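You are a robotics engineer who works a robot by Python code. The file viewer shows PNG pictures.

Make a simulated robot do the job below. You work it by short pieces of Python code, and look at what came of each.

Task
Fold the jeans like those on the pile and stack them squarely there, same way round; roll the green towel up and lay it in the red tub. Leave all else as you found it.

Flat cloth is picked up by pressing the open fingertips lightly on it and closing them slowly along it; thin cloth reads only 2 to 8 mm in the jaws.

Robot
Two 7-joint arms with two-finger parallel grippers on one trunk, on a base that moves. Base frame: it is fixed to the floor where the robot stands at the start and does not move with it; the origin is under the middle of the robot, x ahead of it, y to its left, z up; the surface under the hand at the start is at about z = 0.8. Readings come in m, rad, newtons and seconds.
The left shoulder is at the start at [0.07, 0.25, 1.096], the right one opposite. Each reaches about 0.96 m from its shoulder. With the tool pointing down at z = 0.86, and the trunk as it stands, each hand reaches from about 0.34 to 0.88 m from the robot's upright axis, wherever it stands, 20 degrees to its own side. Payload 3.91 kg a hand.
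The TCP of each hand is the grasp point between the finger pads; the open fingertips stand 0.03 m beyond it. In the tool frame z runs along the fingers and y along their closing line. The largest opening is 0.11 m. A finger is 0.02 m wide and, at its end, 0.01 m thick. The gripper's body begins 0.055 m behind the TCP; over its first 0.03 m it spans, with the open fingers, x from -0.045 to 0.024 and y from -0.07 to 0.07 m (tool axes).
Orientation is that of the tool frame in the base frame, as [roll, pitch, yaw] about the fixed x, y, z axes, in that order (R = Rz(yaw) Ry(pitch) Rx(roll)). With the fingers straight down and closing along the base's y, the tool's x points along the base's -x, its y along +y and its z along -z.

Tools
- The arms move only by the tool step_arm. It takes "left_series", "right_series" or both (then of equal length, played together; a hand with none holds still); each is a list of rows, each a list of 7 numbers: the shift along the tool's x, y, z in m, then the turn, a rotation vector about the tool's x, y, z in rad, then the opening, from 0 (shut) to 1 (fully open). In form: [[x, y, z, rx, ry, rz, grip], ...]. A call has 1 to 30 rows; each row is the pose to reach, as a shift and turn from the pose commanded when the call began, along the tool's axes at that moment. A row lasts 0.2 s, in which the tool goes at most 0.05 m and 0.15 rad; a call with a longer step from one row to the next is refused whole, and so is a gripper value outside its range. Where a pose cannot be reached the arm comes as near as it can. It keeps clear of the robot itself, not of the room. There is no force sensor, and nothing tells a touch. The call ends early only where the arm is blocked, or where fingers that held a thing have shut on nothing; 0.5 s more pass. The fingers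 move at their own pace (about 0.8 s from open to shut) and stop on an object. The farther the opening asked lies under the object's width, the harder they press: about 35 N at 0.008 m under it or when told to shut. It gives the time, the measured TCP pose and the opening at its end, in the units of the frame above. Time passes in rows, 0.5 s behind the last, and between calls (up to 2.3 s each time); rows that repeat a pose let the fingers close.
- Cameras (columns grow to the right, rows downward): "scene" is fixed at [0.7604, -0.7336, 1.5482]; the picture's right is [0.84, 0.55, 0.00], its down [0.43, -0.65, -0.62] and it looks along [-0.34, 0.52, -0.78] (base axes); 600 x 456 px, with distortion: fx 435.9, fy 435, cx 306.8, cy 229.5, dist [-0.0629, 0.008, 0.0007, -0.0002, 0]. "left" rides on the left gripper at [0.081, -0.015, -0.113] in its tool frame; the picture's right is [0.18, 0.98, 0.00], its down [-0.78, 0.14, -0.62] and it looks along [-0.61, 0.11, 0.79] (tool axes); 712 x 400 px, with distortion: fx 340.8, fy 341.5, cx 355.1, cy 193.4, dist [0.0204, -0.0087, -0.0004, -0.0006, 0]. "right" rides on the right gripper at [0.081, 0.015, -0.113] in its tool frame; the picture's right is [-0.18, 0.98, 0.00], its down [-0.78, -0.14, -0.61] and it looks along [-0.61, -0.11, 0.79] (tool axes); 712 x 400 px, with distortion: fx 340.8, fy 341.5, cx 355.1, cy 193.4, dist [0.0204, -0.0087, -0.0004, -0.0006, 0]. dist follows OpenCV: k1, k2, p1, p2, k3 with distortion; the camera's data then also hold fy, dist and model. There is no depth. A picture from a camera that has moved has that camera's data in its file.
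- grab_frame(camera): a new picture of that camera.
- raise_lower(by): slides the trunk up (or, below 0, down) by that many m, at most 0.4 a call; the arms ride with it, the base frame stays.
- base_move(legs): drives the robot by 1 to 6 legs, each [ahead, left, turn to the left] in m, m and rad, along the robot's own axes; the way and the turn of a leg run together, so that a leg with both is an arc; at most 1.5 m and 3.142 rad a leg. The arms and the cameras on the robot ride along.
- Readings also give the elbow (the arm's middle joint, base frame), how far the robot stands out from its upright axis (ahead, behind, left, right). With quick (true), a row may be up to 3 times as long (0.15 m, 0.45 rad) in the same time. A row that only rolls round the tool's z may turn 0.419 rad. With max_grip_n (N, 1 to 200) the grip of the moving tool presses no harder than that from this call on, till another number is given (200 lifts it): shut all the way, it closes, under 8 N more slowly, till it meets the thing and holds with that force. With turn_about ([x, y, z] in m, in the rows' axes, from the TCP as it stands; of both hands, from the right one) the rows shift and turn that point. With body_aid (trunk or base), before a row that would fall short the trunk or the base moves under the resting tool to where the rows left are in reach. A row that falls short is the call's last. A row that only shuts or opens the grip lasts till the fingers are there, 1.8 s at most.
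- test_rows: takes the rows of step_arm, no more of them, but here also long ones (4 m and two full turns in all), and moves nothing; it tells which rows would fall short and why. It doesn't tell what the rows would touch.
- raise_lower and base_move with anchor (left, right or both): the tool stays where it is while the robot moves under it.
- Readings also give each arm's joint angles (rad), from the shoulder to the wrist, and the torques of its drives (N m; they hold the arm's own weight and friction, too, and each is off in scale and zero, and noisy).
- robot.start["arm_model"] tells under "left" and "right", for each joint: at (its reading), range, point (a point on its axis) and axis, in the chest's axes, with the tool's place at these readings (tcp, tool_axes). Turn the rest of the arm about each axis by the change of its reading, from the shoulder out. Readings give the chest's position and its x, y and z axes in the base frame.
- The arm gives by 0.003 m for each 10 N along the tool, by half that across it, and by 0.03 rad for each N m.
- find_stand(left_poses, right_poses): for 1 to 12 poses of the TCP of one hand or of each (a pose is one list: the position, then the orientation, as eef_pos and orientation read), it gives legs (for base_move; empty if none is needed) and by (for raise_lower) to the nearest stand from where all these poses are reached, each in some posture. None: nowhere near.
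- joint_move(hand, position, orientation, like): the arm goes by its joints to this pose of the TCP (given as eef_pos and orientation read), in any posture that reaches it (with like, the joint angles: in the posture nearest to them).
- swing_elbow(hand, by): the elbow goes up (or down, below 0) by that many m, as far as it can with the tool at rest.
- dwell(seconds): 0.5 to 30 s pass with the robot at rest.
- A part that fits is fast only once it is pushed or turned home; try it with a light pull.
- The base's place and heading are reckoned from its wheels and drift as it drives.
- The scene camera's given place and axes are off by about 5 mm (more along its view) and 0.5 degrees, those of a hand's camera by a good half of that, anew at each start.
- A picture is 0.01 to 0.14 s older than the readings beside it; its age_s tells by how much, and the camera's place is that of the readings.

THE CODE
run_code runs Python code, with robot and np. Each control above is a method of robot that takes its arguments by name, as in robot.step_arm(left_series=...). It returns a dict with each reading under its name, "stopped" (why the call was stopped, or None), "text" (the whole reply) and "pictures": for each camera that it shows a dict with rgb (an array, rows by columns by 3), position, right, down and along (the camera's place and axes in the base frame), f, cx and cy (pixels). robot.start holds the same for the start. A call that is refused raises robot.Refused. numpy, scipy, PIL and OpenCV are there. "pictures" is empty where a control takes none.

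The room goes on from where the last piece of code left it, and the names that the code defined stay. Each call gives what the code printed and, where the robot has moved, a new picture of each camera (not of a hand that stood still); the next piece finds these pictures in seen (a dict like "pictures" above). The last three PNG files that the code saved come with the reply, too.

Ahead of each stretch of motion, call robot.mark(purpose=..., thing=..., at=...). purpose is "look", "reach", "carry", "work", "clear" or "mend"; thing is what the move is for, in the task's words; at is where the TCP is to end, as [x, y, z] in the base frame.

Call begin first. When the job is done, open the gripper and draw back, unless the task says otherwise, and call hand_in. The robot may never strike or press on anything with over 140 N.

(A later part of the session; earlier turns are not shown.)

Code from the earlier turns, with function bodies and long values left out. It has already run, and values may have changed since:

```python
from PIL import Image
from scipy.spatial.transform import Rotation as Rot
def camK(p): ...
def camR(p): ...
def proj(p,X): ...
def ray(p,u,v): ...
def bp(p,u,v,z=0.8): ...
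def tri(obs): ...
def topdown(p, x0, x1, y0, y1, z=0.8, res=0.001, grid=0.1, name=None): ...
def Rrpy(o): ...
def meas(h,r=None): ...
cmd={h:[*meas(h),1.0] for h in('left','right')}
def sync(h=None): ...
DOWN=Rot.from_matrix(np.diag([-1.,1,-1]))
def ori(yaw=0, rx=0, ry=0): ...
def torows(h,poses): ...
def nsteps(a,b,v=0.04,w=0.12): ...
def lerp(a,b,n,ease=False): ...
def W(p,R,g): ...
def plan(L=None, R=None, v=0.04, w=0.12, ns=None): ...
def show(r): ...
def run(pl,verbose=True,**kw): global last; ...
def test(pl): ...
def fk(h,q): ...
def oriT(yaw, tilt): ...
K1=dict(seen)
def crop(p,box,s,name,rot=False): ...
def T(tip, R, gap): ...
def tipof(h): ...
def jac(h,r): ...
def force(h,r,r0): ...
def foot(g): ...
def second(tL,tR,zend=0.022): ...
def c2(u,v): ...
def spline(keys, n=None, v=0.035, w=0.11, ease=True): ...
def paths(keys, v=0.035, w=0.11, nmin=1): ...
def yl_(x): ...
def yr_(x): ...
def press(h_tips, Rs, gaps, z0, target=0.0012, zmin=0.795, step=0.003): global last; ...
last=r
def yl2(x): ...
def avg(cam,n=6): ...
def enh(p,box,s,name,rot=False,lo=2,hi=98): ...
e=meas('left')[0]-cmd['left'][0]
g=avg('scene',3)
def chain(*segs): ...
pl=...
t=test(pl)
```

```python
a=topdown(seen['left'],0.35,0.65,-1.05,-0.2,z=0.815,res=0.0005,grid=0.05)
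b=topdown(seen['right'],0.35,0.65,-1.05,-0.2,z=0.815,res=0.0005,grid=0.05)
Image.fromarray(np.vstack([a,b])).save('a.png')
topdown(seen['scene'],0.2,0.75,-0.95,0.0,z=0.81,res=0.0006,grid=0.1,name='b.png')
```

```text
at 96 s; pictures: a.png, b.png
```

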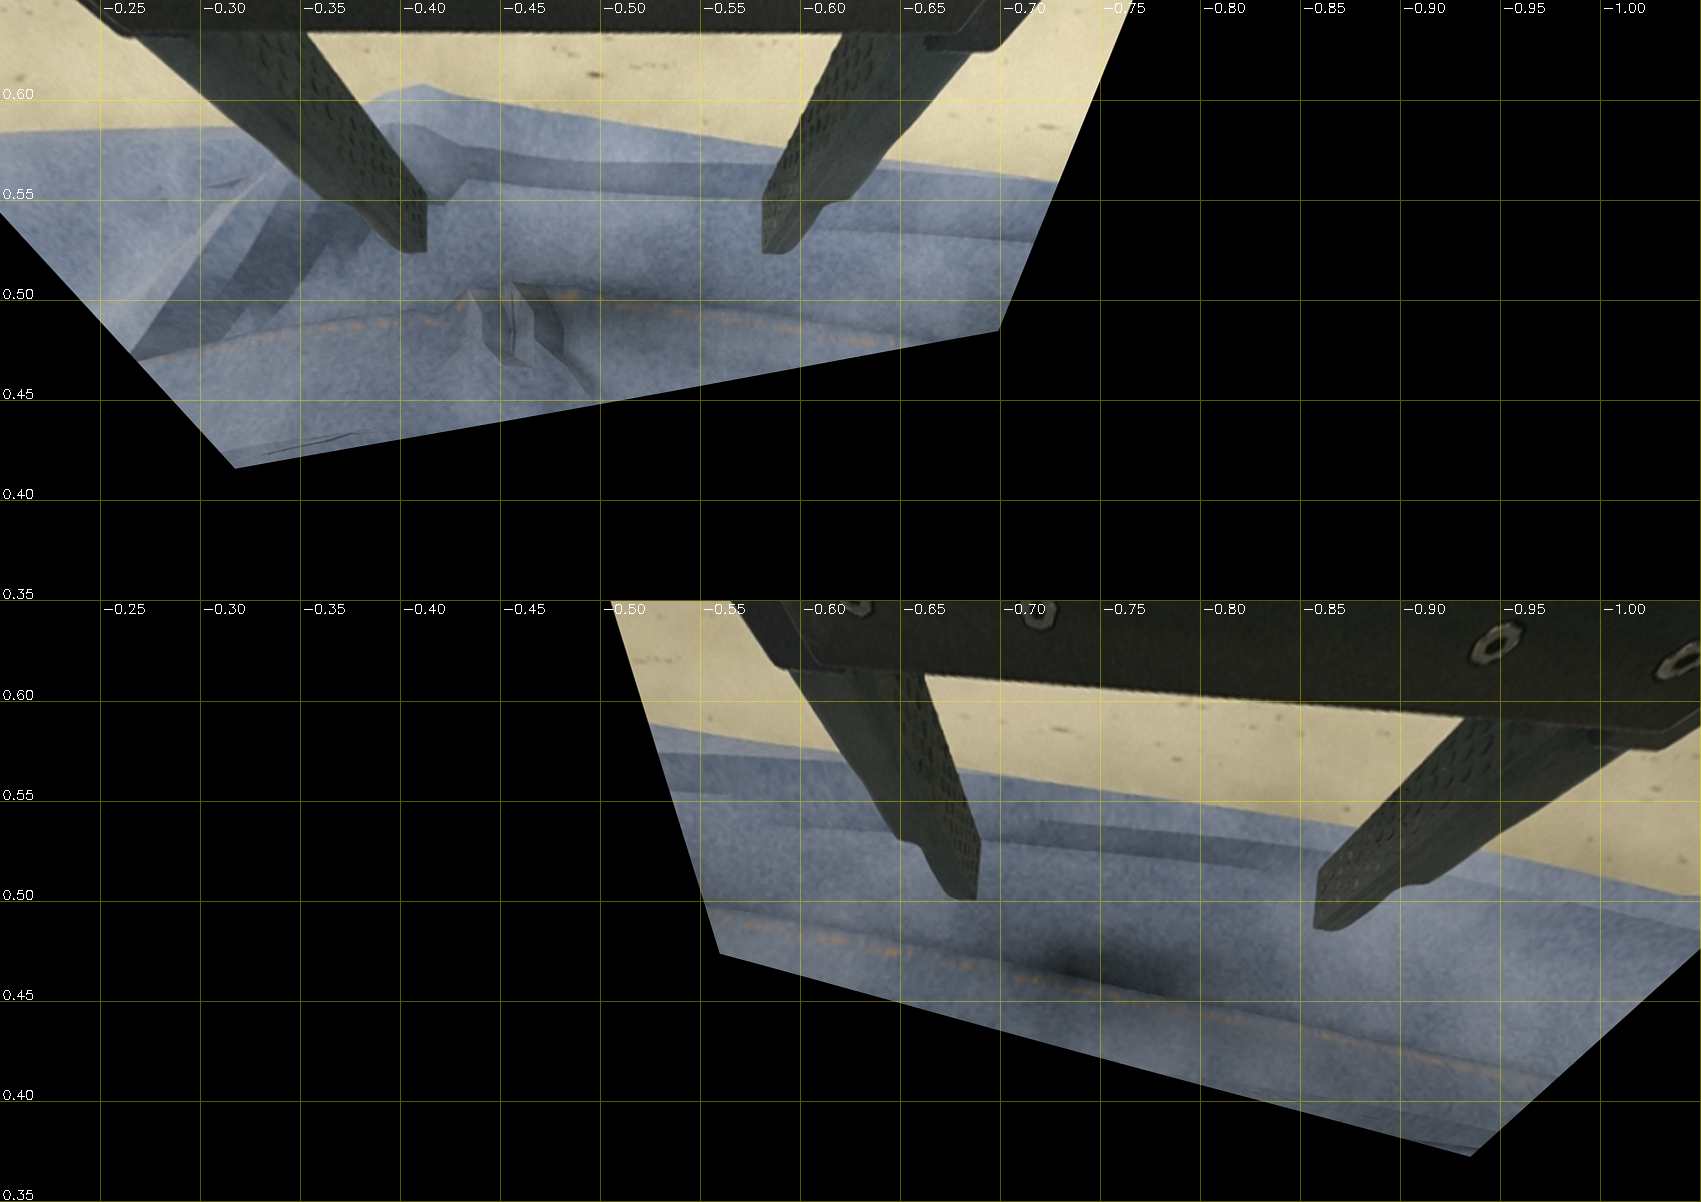

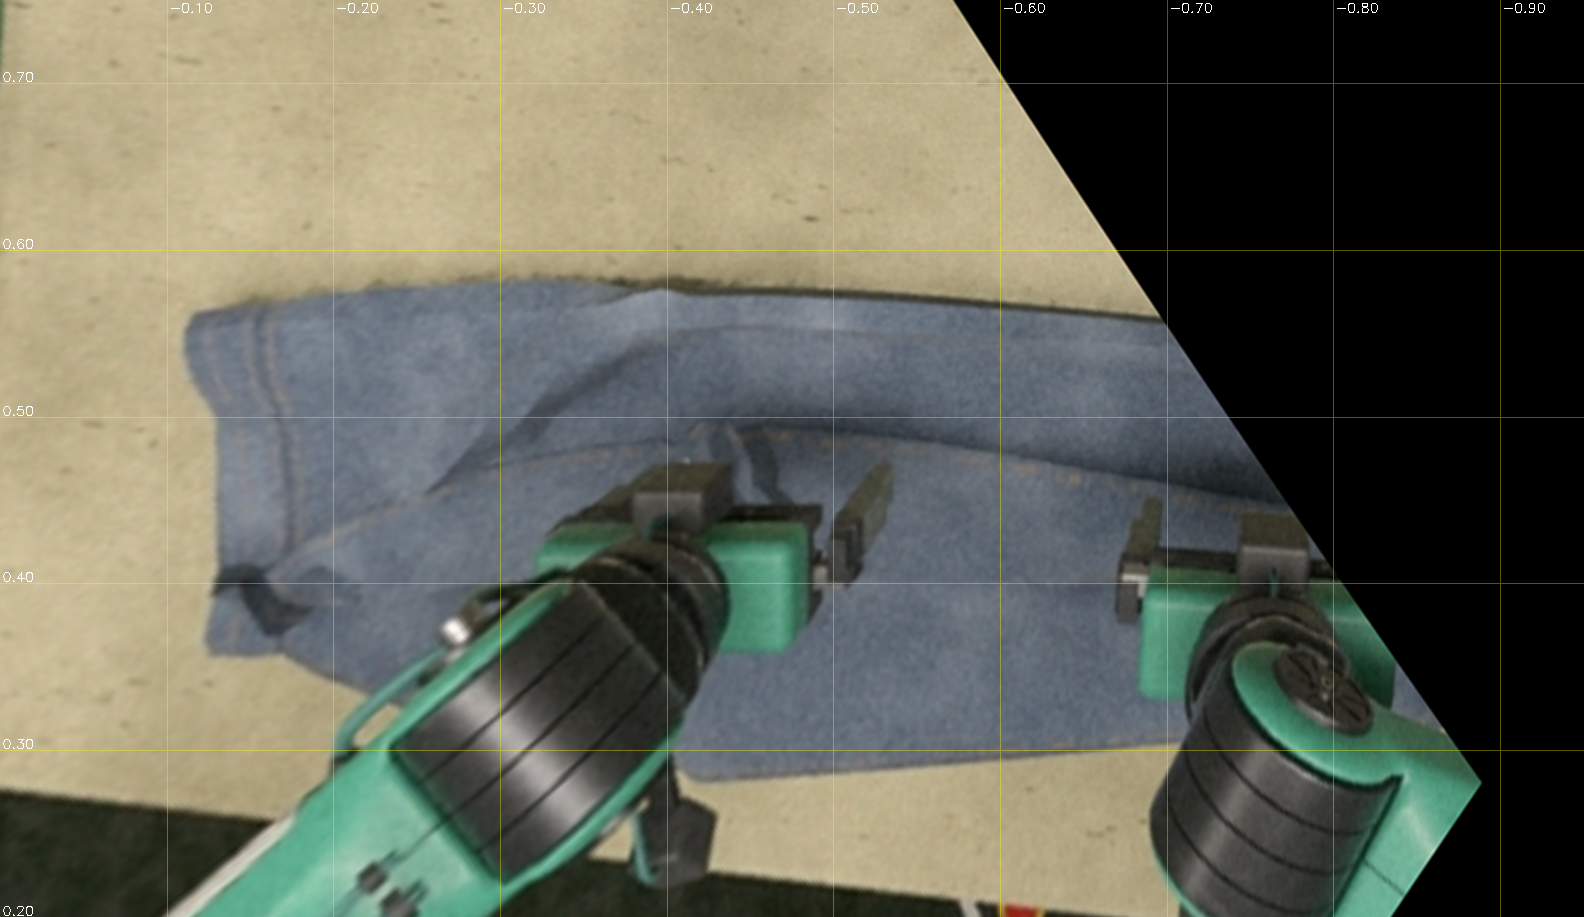

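```python
robot.mark(purpose='work',thing='jeans',at=[0.35,-0.75,0.84])
RL=oriT(-3,0);RR=oriT(-8,0)
r=run(plan(L=[T([0.524,-0.50,0.84],RL,0.11),T([0.524,-0.50,0.809],RL,0.11)],R=[T([0.484,-0.76,0.84],RR,0.11),T([0.484,-0.76,0.809],RR,0.11)],v=0.03,ns=[0,2]))
zz={h:0.809+max(0,(meas(h)[0]-cmd[h][0])[2]-0.0006)*1.3 for h in cmd}; print(zz)
r=run(plan(L=[T([0.44,-0.50,zz['left']],RL,0.11),T([0.365,-0.50,zz['left']+0.002],oriT(0,0),0.11)],R=[T([0.42,-0.76,zz['right']],RR,0.11),T([0.36,-0.76,zz['right']+0.002],oriT(-3,0),0.11)],v=0.02))
```

```text
left [ 0.5237 -0.4996  0.839 ] [3.140e+00 1.000e-03 3.093e+00] gap 0.11 err [-0.0003  0.0004 -0.    ] q [0.974, 0.641, -1.311, 1.438, 1.112, -1.396, 0.724] elb [0.247, -0.26, 1.104]
right [ 0.4836 -0.7595  0.8411] [3.136e+00 2.000e-03 3.000e+00] gap 0.11 err [-0.0004  0.0005  0.0021] q [0.827, 0.244, -1.143, 1.417, -2.313, 1.618, -2.009] elb [0.264, -1.0631, 1.0269]
t 97.3 base [-0.1015, -0.7346, -0.001] chest [-0.0958, -0.7334, 1.2857] stopped None
{'left': 0.809, 'right': np.float64(0.81095)}
left [ 0.3641 -0.4987  0.8408] [-3.14e+00  2.00e-03 -3.14e+00] gap 0.11 err [-0.0009  0.0013 -0.0002] q [0.84, 0.88, -1.372, 1.951, 1.0, -1.393, 1.079] elb [0.173, -0.1889, 1.108]
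right [ 0.359  -0.7594  0.8435] [-3.142  0.007  3.089] gap 0.11 err [-0.001   0.0006  0.0006] q [0.696, 0.349, -1.213, 1.799, -2.375, 1.712, -1.854] elb [0.2208, -1.103, 0.996]
t 99.6 base [-0.1015, -0.7346, -0.001] chest [-0.0958, -0.7332, 1.2847] stopped None
at 100 s; pictures: scene, right, left
```

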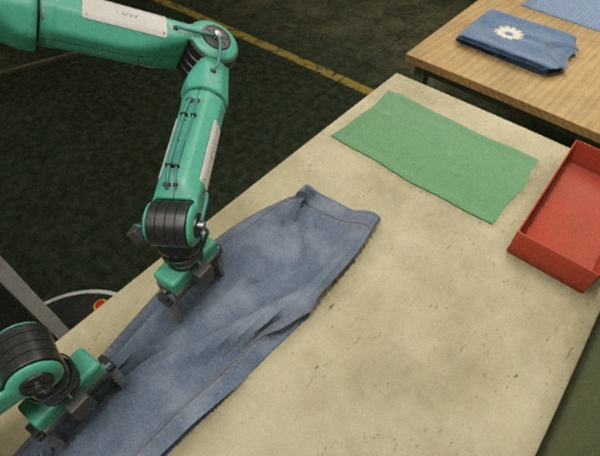

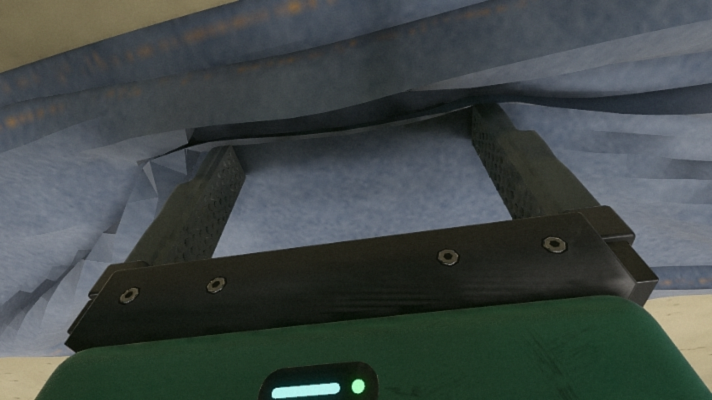

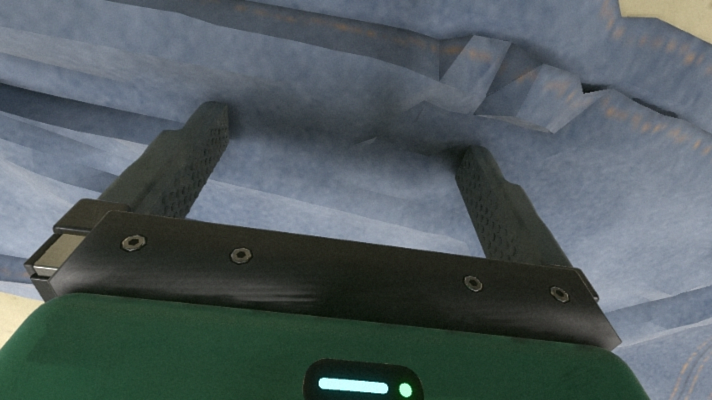

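```python
g=avg('scene',3)
topdown(g,0.2,0.75,-0.95,0.0,z=0.81,res=0.0006,grid=0.1,name='a.png')
enh(g,(60,170,400,456),4,'b.png')
```

```text
at 100 s; pictures: a.png, b.png
```

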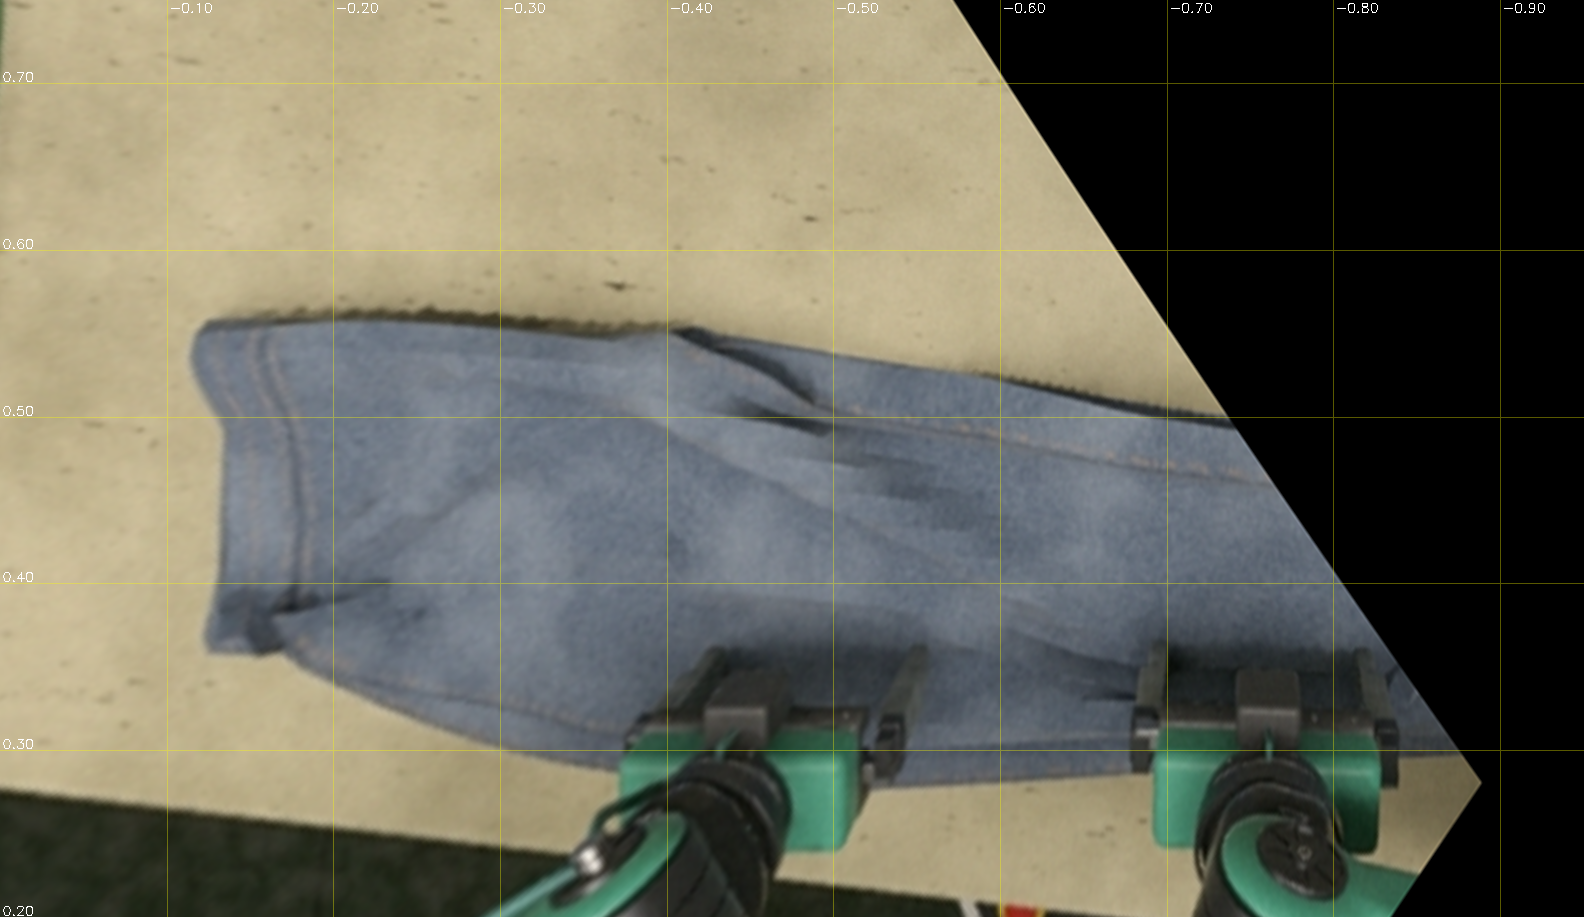

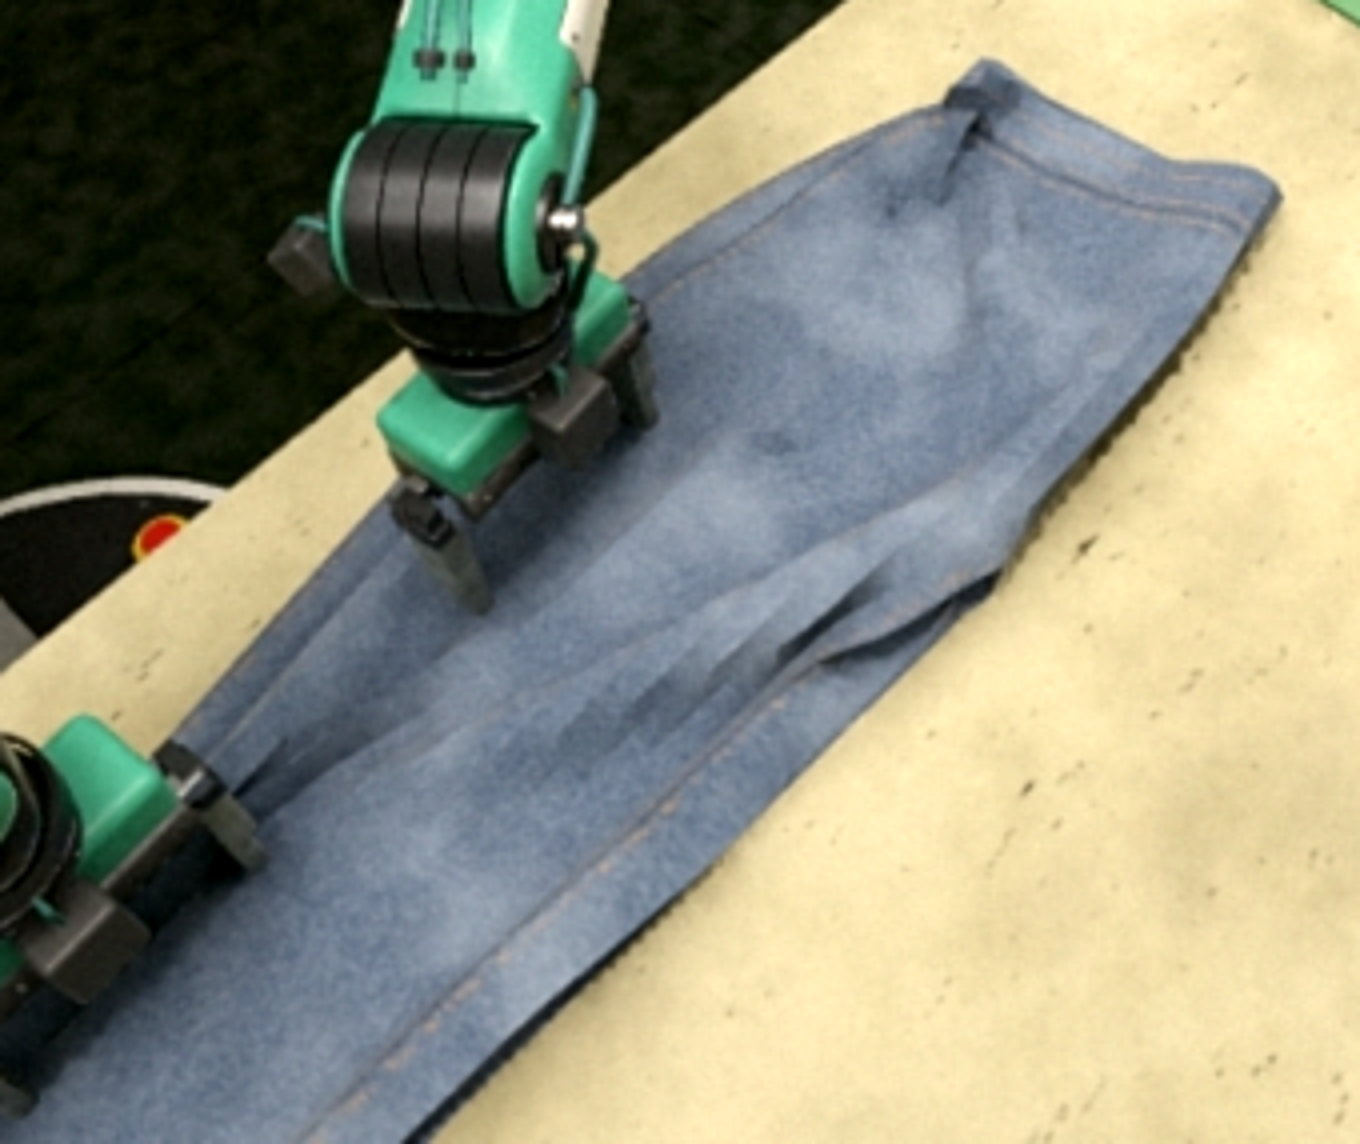

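```python
robot.mark(purpose='mend',thing='jeans',at=[0.36,-0.84,1.0])
pl=paths({'left':[T([0.372,-0.50,0.85],oriT(0,0),0.11),T([0.40,-0.52,0.92],oriT(0,0),0.11)],
          'right':[T([0.37,-0.765,0.85],oriT(-3,0),0.11),T([0.345,-0.85,0.98],oriT(-3,4),0.11)]})
r=run(pl)
gl=avg('left',2); gr=avg('right',2)
a=topdown(gl,0.25,0.62,-1.25,-0.1,z=0.81,res=0.0007,grid=0.05)
b=topdown(gr,0.25,0.62,-1.25,-0.1,z=0.81,res=0.0007,grid=0.05)
Image.fromarray(np.vstack([a,b])).save('a.png')
g=avg('scene',3)
topdown(g,0.2,0.75,-0.95,0.0,z=0.81,res=0.0006,grid=0.1,name='b.png')
```

```text
left [ 0.4    -0.5188  0.9501] [-3.138  0.    -3.14 ] gap 0.11 err [0.     0.0012 0.0001] q [1.011, 0.843, -1.278, 1.998, 1.182, -1.59, 1.096] elb [0.21, -0.1981, 1.1409]
right [ 0.3426 -0.8494  1.0105] [3.142 0.067 3.093] gap 0.11 err [-0.0003  0.0005  0.0006] q [1.105, 0.649, -1.312, 2.189, -1.965, 1.747, -1.642] elb [0.2671, -1.21, 1.1419]
t 101.8 base [-0.1015, -0.7346, -0.001] chest [-0.0955, -0.7336, 1.2853] stopped None
at 102 s; pictures: scene, right, left, a.png, b.png
```

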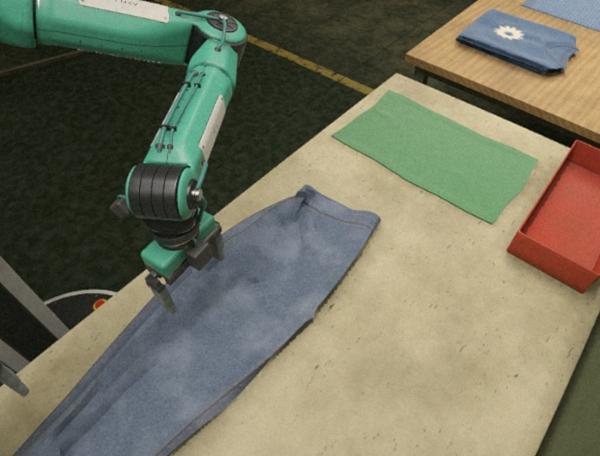

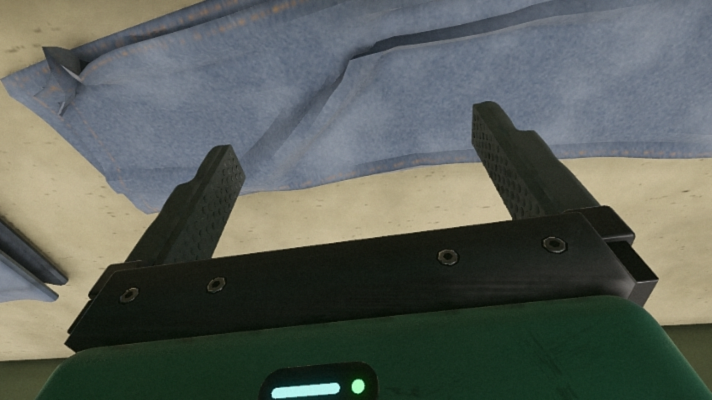

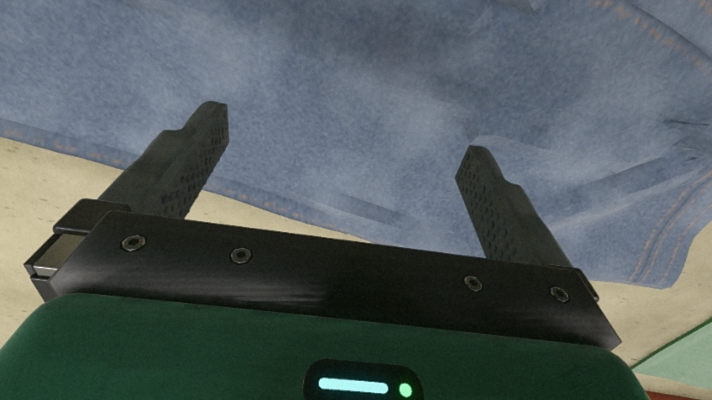

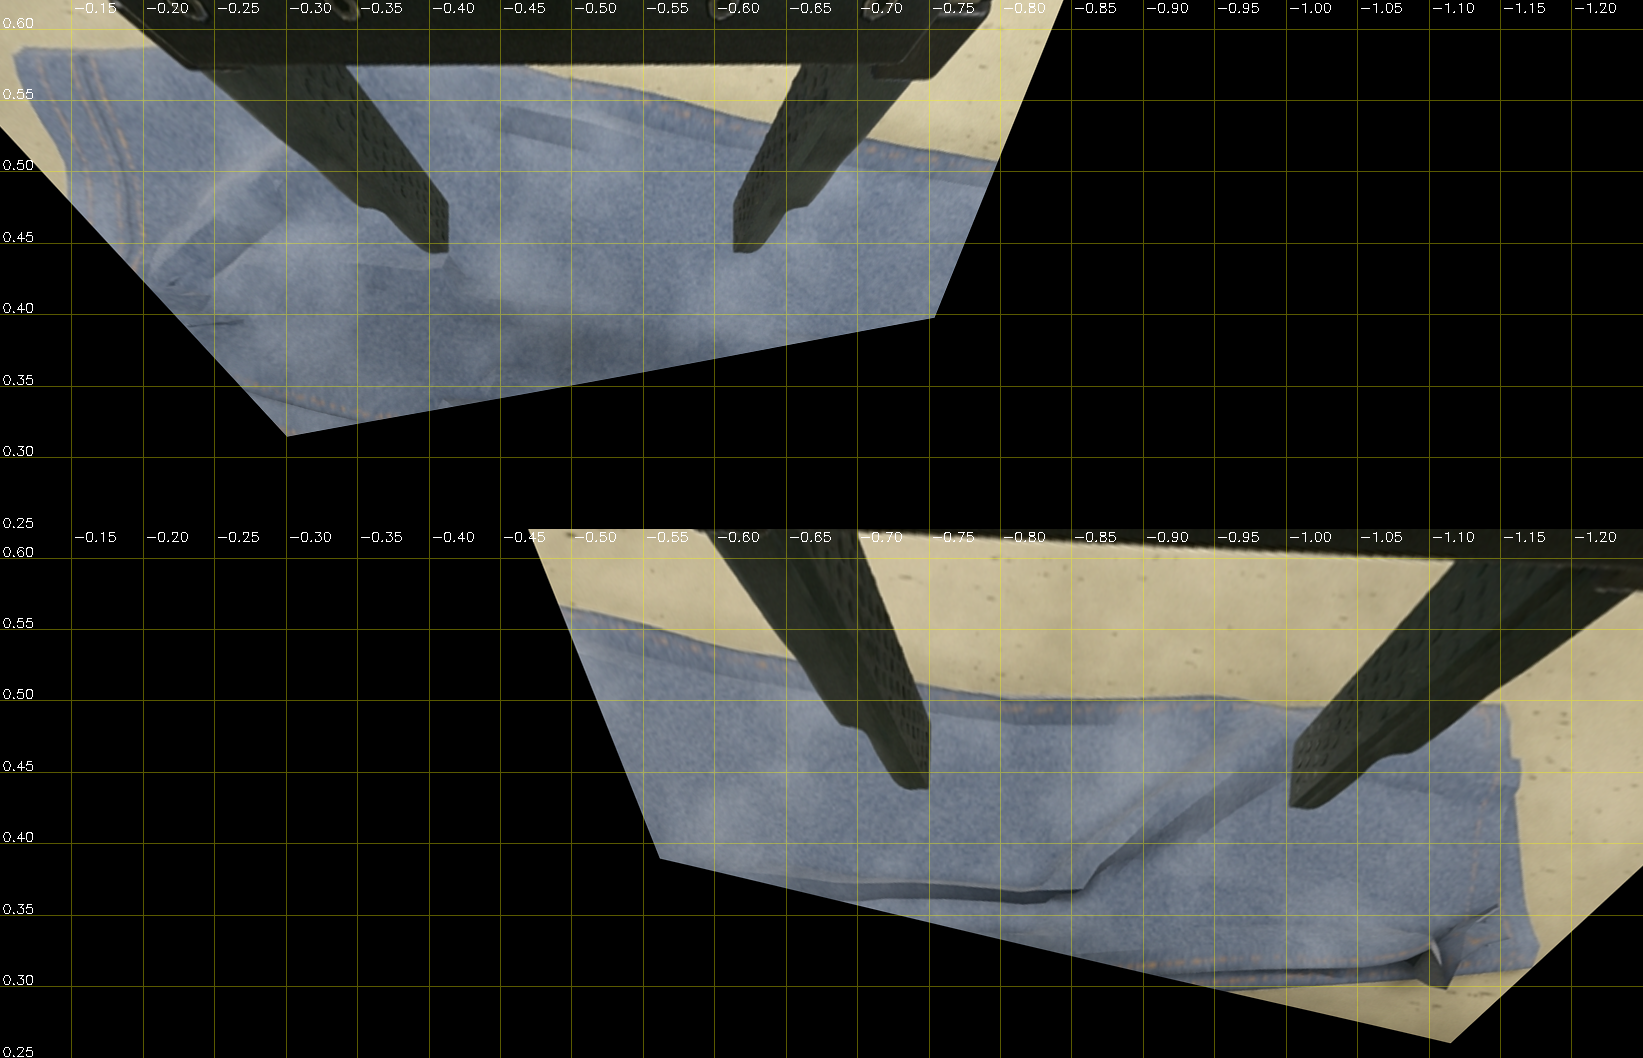

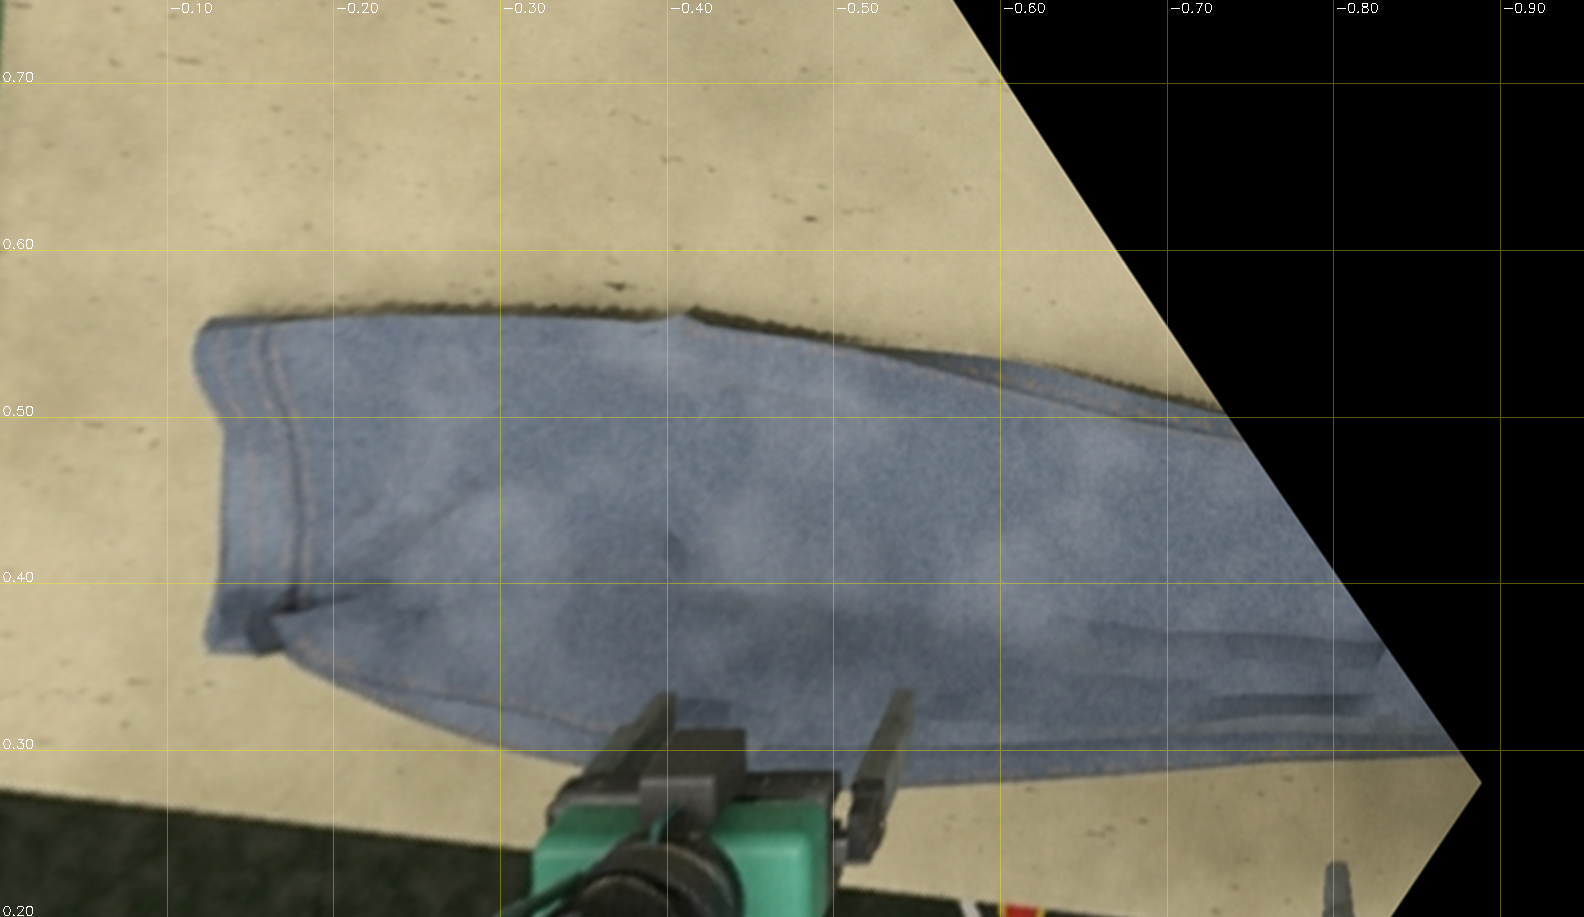

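```python
for tip,yaw,tilt in [([0.235,-1.235,0.865],-70,30),([0.235,-1.235,0.865],-60,30),([0.25,-1.23,0.87],-80,25)]:
    pl=paths({'right':[T([0.30,-1.08,0.94],oriT(yaw/2,tilt/2),0.11),T(tip,oriT(yaw,tilt),0.11)]},v=0.042,w=0.13)
    test(pl)
    p,R,_=pl['right'][-1]
    cam=dict(seen['right']); cam['position']=p+R.apply([0.081,0.015,-0.113])
    cam['right']=R.apply([-0.18,0.98,0]);cam['down']=R.apply([-0.78,-0.14,-0.61]);cam['along']=R.apply([-0.61,-0.11,0.79])
    print(np.round(cam['position'],3),np.round(proj(cam,[[0.23,-1.33,0.805],[0.23,-1.33,0.845],[0.2,-1.55,0.845],[0.35,-1.32,0.83],[0.6,-1.35,0.83]])))
```

```text
12 rows; every row is in reach
[ 0.201 -1.097  0.948] [[320. 144.]
 [322. 190.]
 [283. 258.]
 [469. 168.]
 [672. 183.]]
12 rows; every row is in reach
[ 0.177 -1.105  0.948] [[299. 142.]
 [300. 189.]
 [238. 258.]
 [440. 178.]
 [602. 205.]]
13 rows; every row is in reach
[ 0.242 -1.096  0.965] [[324. 155.]
 [326. 198.]
 [314. 274.]
 [477. 166.]
 [742. 168.]]
at 102 s; pictures: scene
```

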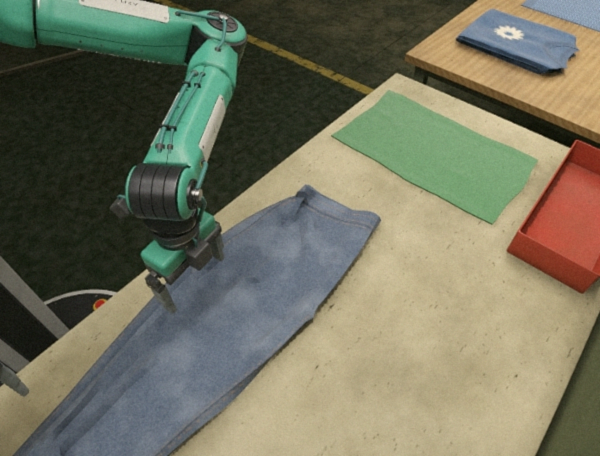

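```python
robot.mark(purpose='look',thing='the pile',at=[0.19,-1.235,0.895])
pl=paths({'right':[T([0.28,-1.08,0.94],oriT(-30,14),0.11),T([0.20,-1.245,0.868],oriT(-60,27),0.11)]},v=0.042,w=0.13)
t=test(pl)
if 'every row is in reach' in t['text']: r=run(pl)
KP=avg('right',4)
a=KP['rgb'].astype(float); 
im=Image.fromarray((255*(a/255)**0.65).astype(np.uint8)).crop((150,60,600,270)).rotate(180).resize((1800,840),Image.BICUBIC); im.save('a.png')
```

```text
12 rows; every row is in reach
left [ 0.3999 -0.5206  0.9504] [-3.14  0.   -3.14] gap 0.11 err [-0.0001 -0.0006  0.0004] q [1.011, 0.841, -1.278, 1.995, 1.182, -1.59, 1.094] elb [0.2099, -0.1992, 1.1411]
right [ 0.1925 -1.2313  0.8946] [-3.141  0.468  2.093] gap 0.11 err [-0.0007  0.0019 -0.0001] q [0.586, 1.644, -1.482, 2.361, -2.714, 1.185, -0.911] elb [-0.0338, -1.3851, 1.295]
t 105.3 base [-0.1015, -0.7346, -0.001] chest [-0.0971, -0.7353, 1.285] stopped None
at 105 s; pictures: scene, right, a.png
```

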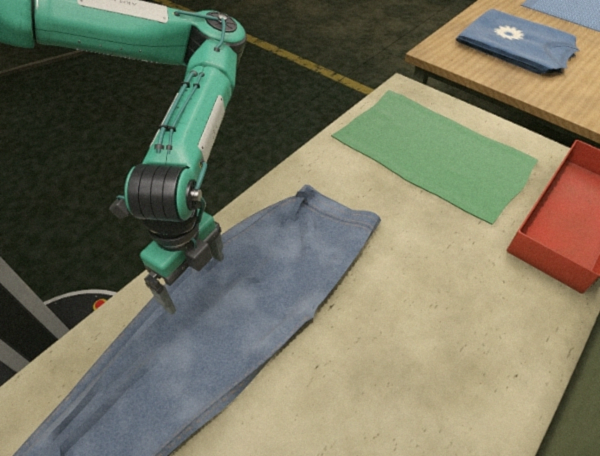

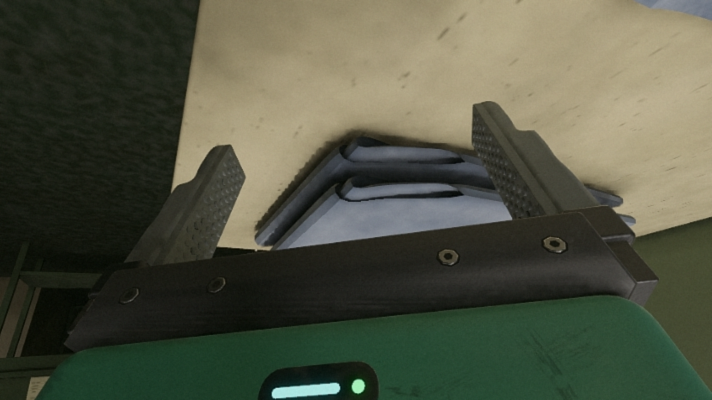

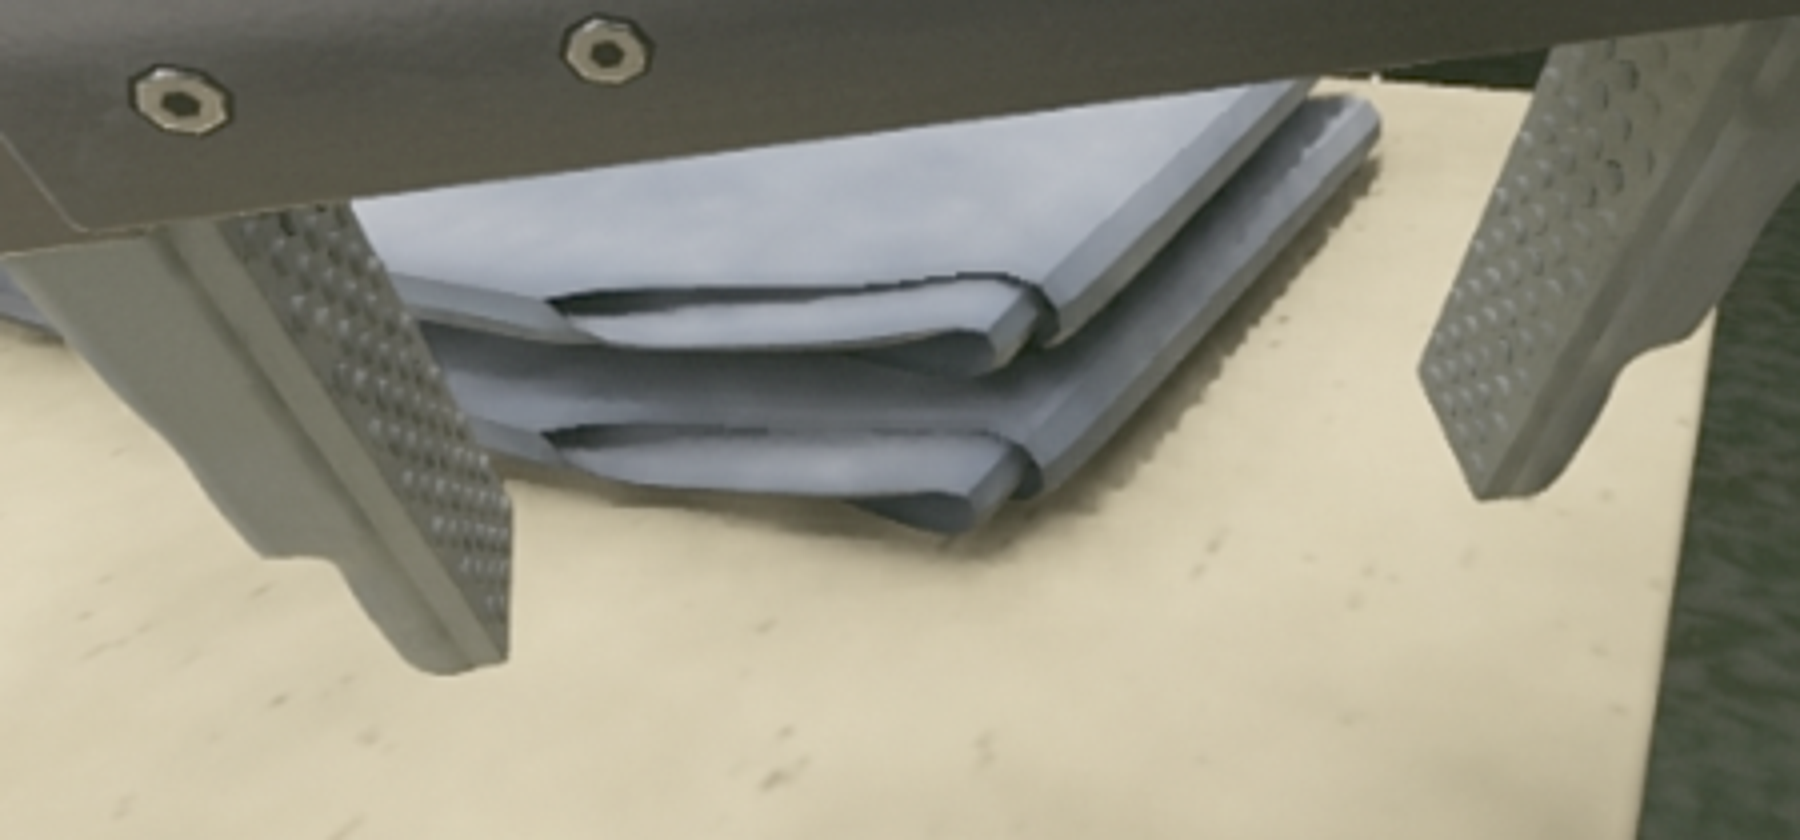

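```python
def oriXY(tilt,roll,yaw=0):
    # tilt>0: fingers point to +x; roll>0: fingers point to +y; then yawed about z
    return Rot.from_euler('z',yaw,degrees=True)*Rot.from_euler('x',roll,degrees=True)*Rot.from_euler('y',-tilt,degrees=True)*DOWN
def asif(wps,stand,dz=0):
    bx,by,bh=last['robot x, y, heading']; out=[]
    Rz=Rot.from_euler('z',bh-np.radians(stand[2]))
    for p,R,g in wps:
        q=Rz.apply(p-np.array([stand[0],stand[1],0]))+np.array([bx,by,-dz]); out.append((q,Rz*R,g))
    return out
def tst(L=None,R=None,stand=None,dz=0,tag=''):
    a={}
    for h,w in(('left',L),('right',R)):
        if w: a[h+'_series']=torows(h,asif(w,stand,dz) if stand else w)
    try: r=robot.test_rows(**a); print(tag,stand,dz,':',r['text'])
    except robot.Refused as e: print(tag,'refused',e)
def hemkeys(tl,tr,rollend):
    ys=[(-1.14,0.90,0),(-1.14,0.807,3),(-1.105,0.807,10),(-1.05,0.93,5),(-0.87,1.04,-8),(-0.70,0.95,-20),(-0.62,0.83,rollend),(-0.53,0.82,rollend)]
    return [T([0.475,y,z],oriXY(tl,ro),0.0 if 1<i<7 else 0.07) for i,(y,z,ro) in enumerate(ys)],[T([0.355,y,z],oriXY(tr,ro),0.0 if 1<i<7 else 0.07) for i,(y,z,ro) in enumerate(ys)]
for st in [(-0.04,-0.78,-20),(-0.05,-0.84,-12),(-0.08,-0.80,-25)]:
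    L,R=hemkeys(0,22,-30); tst(L,R,st)
```

```text
(-0.04, -0.78, -20) 0 : right hand would fall short: row 7, 8 (row 7: the arm would meet the robot's body; short by 0.145 m and 0.175 rad; no clear posture reaches the last pose from here; it does with the base 0.0 m ahead and 0.3 to the left; with body_aid the robot looks for a place from which the rows are in reach)
 (-0.05, -0.84, -12) 0 : right hand would fall short: row 6, 7, 8 (row 6: the arm would meet the robot's body; short by 0.006 m and 0.0 rad; no clear posture reaches the last pose from here; it does with the base 0.0 m ahead and 0.3 to the left; with body_aid the robot looks for a place from which the rows are in reach)
 (-0.08, -0.8, -25) 0 : right hand would fall short: row 6, 7, 8 (row 6: the arm would meet the robot's body; short by 0.04 m and 0.035 rad; no clear posture reaches the last pose from here; it does with the base 0.0 m ahead and 0.45 to the left; with body_aid the robot looks for a place from which the rows are in reach)
at 105 s; pictures: scene
```

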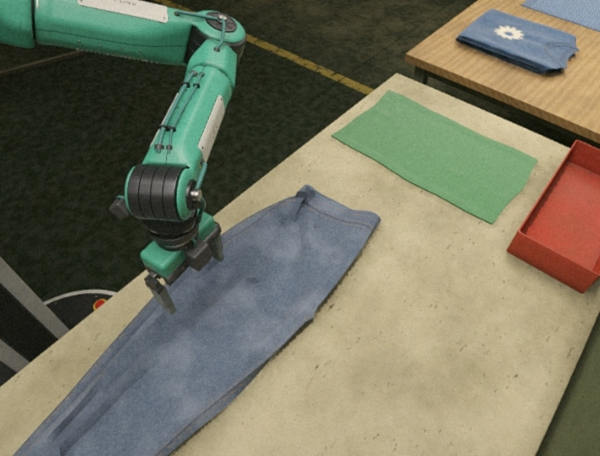

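```python
L,R=hemkeys(0,22,-30)
tst(L[:4],R[:4],(-0.06,-0.86,-10),tag='pick')
tst(L[4:],R[4:],(-0.06,-0.56,-10),tag='land')
L,R=hemkeys(0,5,-30)
tst(L[:4],R[:4],(-0.06,-0.86,-10),tag='pick, hands close')
```

```text
pick (-0.06, -0.86, -10) 0 : every row is in reach
land (-0.06, -0.56, -10) 0 : right hand would fall short: row 1 (row 1: joint 4 at its end (1 is at the shoulder); short by 0.197 m and 0.681 rad; another posture of the arm reaches the last pose; with body_aid the robot looks for a place from which the rows are in reach)
pick, hands close (-0.06, -0.86, -10) 0 : every row is in reach
at 105 s; pictures: scene
```

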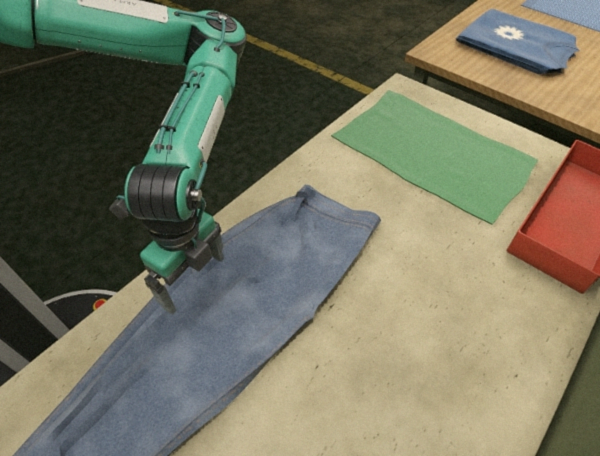

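```python
def goto(stand,anchor=None):
    global last
    bx,by,bh=last['robot x, y, heading']
    d=np.array([stand[0]-bx,stand[1]-by]); th=np.radians(stand[2])-bh
    # a leg with way and turn is an arc: aim its way along the mean heading
    hm=bh+th/2; k=1.0 if abs(th)<1e-3 else (th/2)/np.sin(th/2)
    leg=[k*(d[0]*np.cos(hm)+d[1]*np.sin(hm)),k*(-d[0]*np.sin(hm)+d[1]*np.cos(hm)),th]
    r=robot.base_move(legs=[[float(v) for v in leg]],**({'anchor':anchor} if anchor else {})); last=r
    sync(); show(r); return r
ST=(-0.06,-0.86,-10)
Lw=asif([T([0.475,-1.14,0.91],oriXY(-5,2),0.075)],ST); Rw=asif([T([0.34,-1.14,0.91],oriXY(16,2),0.075)],ST)
pl=paths({'left':[T([0.47,-0.72,0.94],oriT(5,-2),0.09),Lw[0]],'right':[T([0.25,-1.12,0.92],oriT(-25,20),0.09),Rw[0]]},v=0.042,w=0.13)
t=test(pl)
robot.mark(purpose='reach',thing='jeans',at=[0.34,-1.14,0.94])
if 'every row is in reach' in t['text']:
    r=run(pl); r=goto(ST)
```

```text
12 rows; every row is in reach
left [ 0.4759 -0.9179  0.94  ] [ 3.105 -0.091 -2.967] gap 0.0745 err [-0.0007  0.0007  0.0001] q [1.15, -0.215, -1.344, 0.997, 1.134, -1.651, 1.333] elb [0.3252, -0.5881, 1.1321]
right [ 0.3325 -0.9431  0.9396] [ 3.103  0.278 -2.976] gap 0.0767 err [-0.0004  0.0006  0.0008] q [0.904, 0.986, -1.361, 2.307, -2.314, 1.396, -2.0] elb [0.1589, -1.3071, 1.1421]
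t 109.1 base [-0.1015, -0.7346, -0.001] chest [-0.0956, -0.7367, 1.2852] stopped None
left [ 0.4776 -1.1447  0.9405] [ 3.105 -0.091  3.141] gap 0.0745 err [0. 0. 0.] q [1.152, -0.213, -1.344, 0.997, 1.134, -1.651, 1.333] elb [0.3861, -0.7942, 1.1319]
right [ 0.3317 -1.1443  0.9393] [3.103 0.278 3.133] gap 0.0767 err [0. 0. 0.] q [0.904, 0.984, -1.361, 2.309, -2.314, 1.398, -1.998] elb [0.0981, -1.4732, 1.142]
t 111.0 base [-0.058, -0.8609, -0.177] chest [-0.0536, -0.8668, 1.2851] stopped None
at 111 s; pictures: scene, right, left
```

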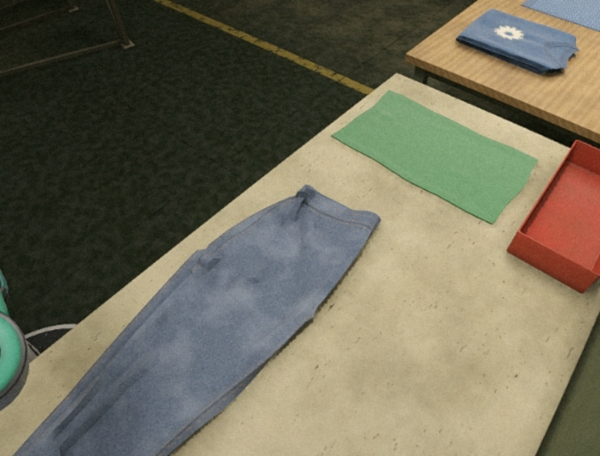

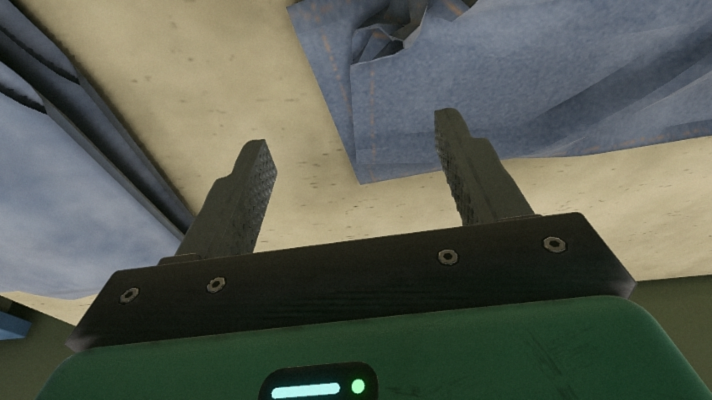

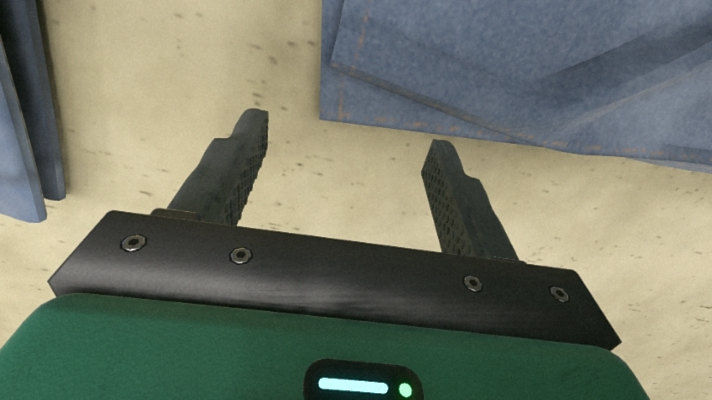

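```python
K9=dict(seen)
a=topdown(seen['left'],0.28,0.62,-1.42,-0.95,z=0.808,res=0.0005,grid=0.05)
b=topdown(seen['right'],0.28,0.62,-1.42,-0.95,z=0.808,res=0.0005,grid=0.05)
Image.fromarray(np.hstack([a,b])).save('a.png')
print('bottom inner corner',tri([(K9['left'],320,119),(K9['right'],360,183)]))
print('pile top far-left',tri([(K9['left'],45,220),(K1['right'],403,169)]))
enh(seen['right'],(260,0,560,200),5,'b.png')
```

```text
bottom inner corner (array([ 0.50462497, -1.15861532,  0.80526254]), [array([2.3, 0.7]), array([-1.7,  0.1])])
pile top far-left (array([ 0.61153043, -1.36360725,  0.81865006]), [array([11. , -8.9]), array([1.5, 2.5])])
at 111 s; pictures: a.png, b.png
```

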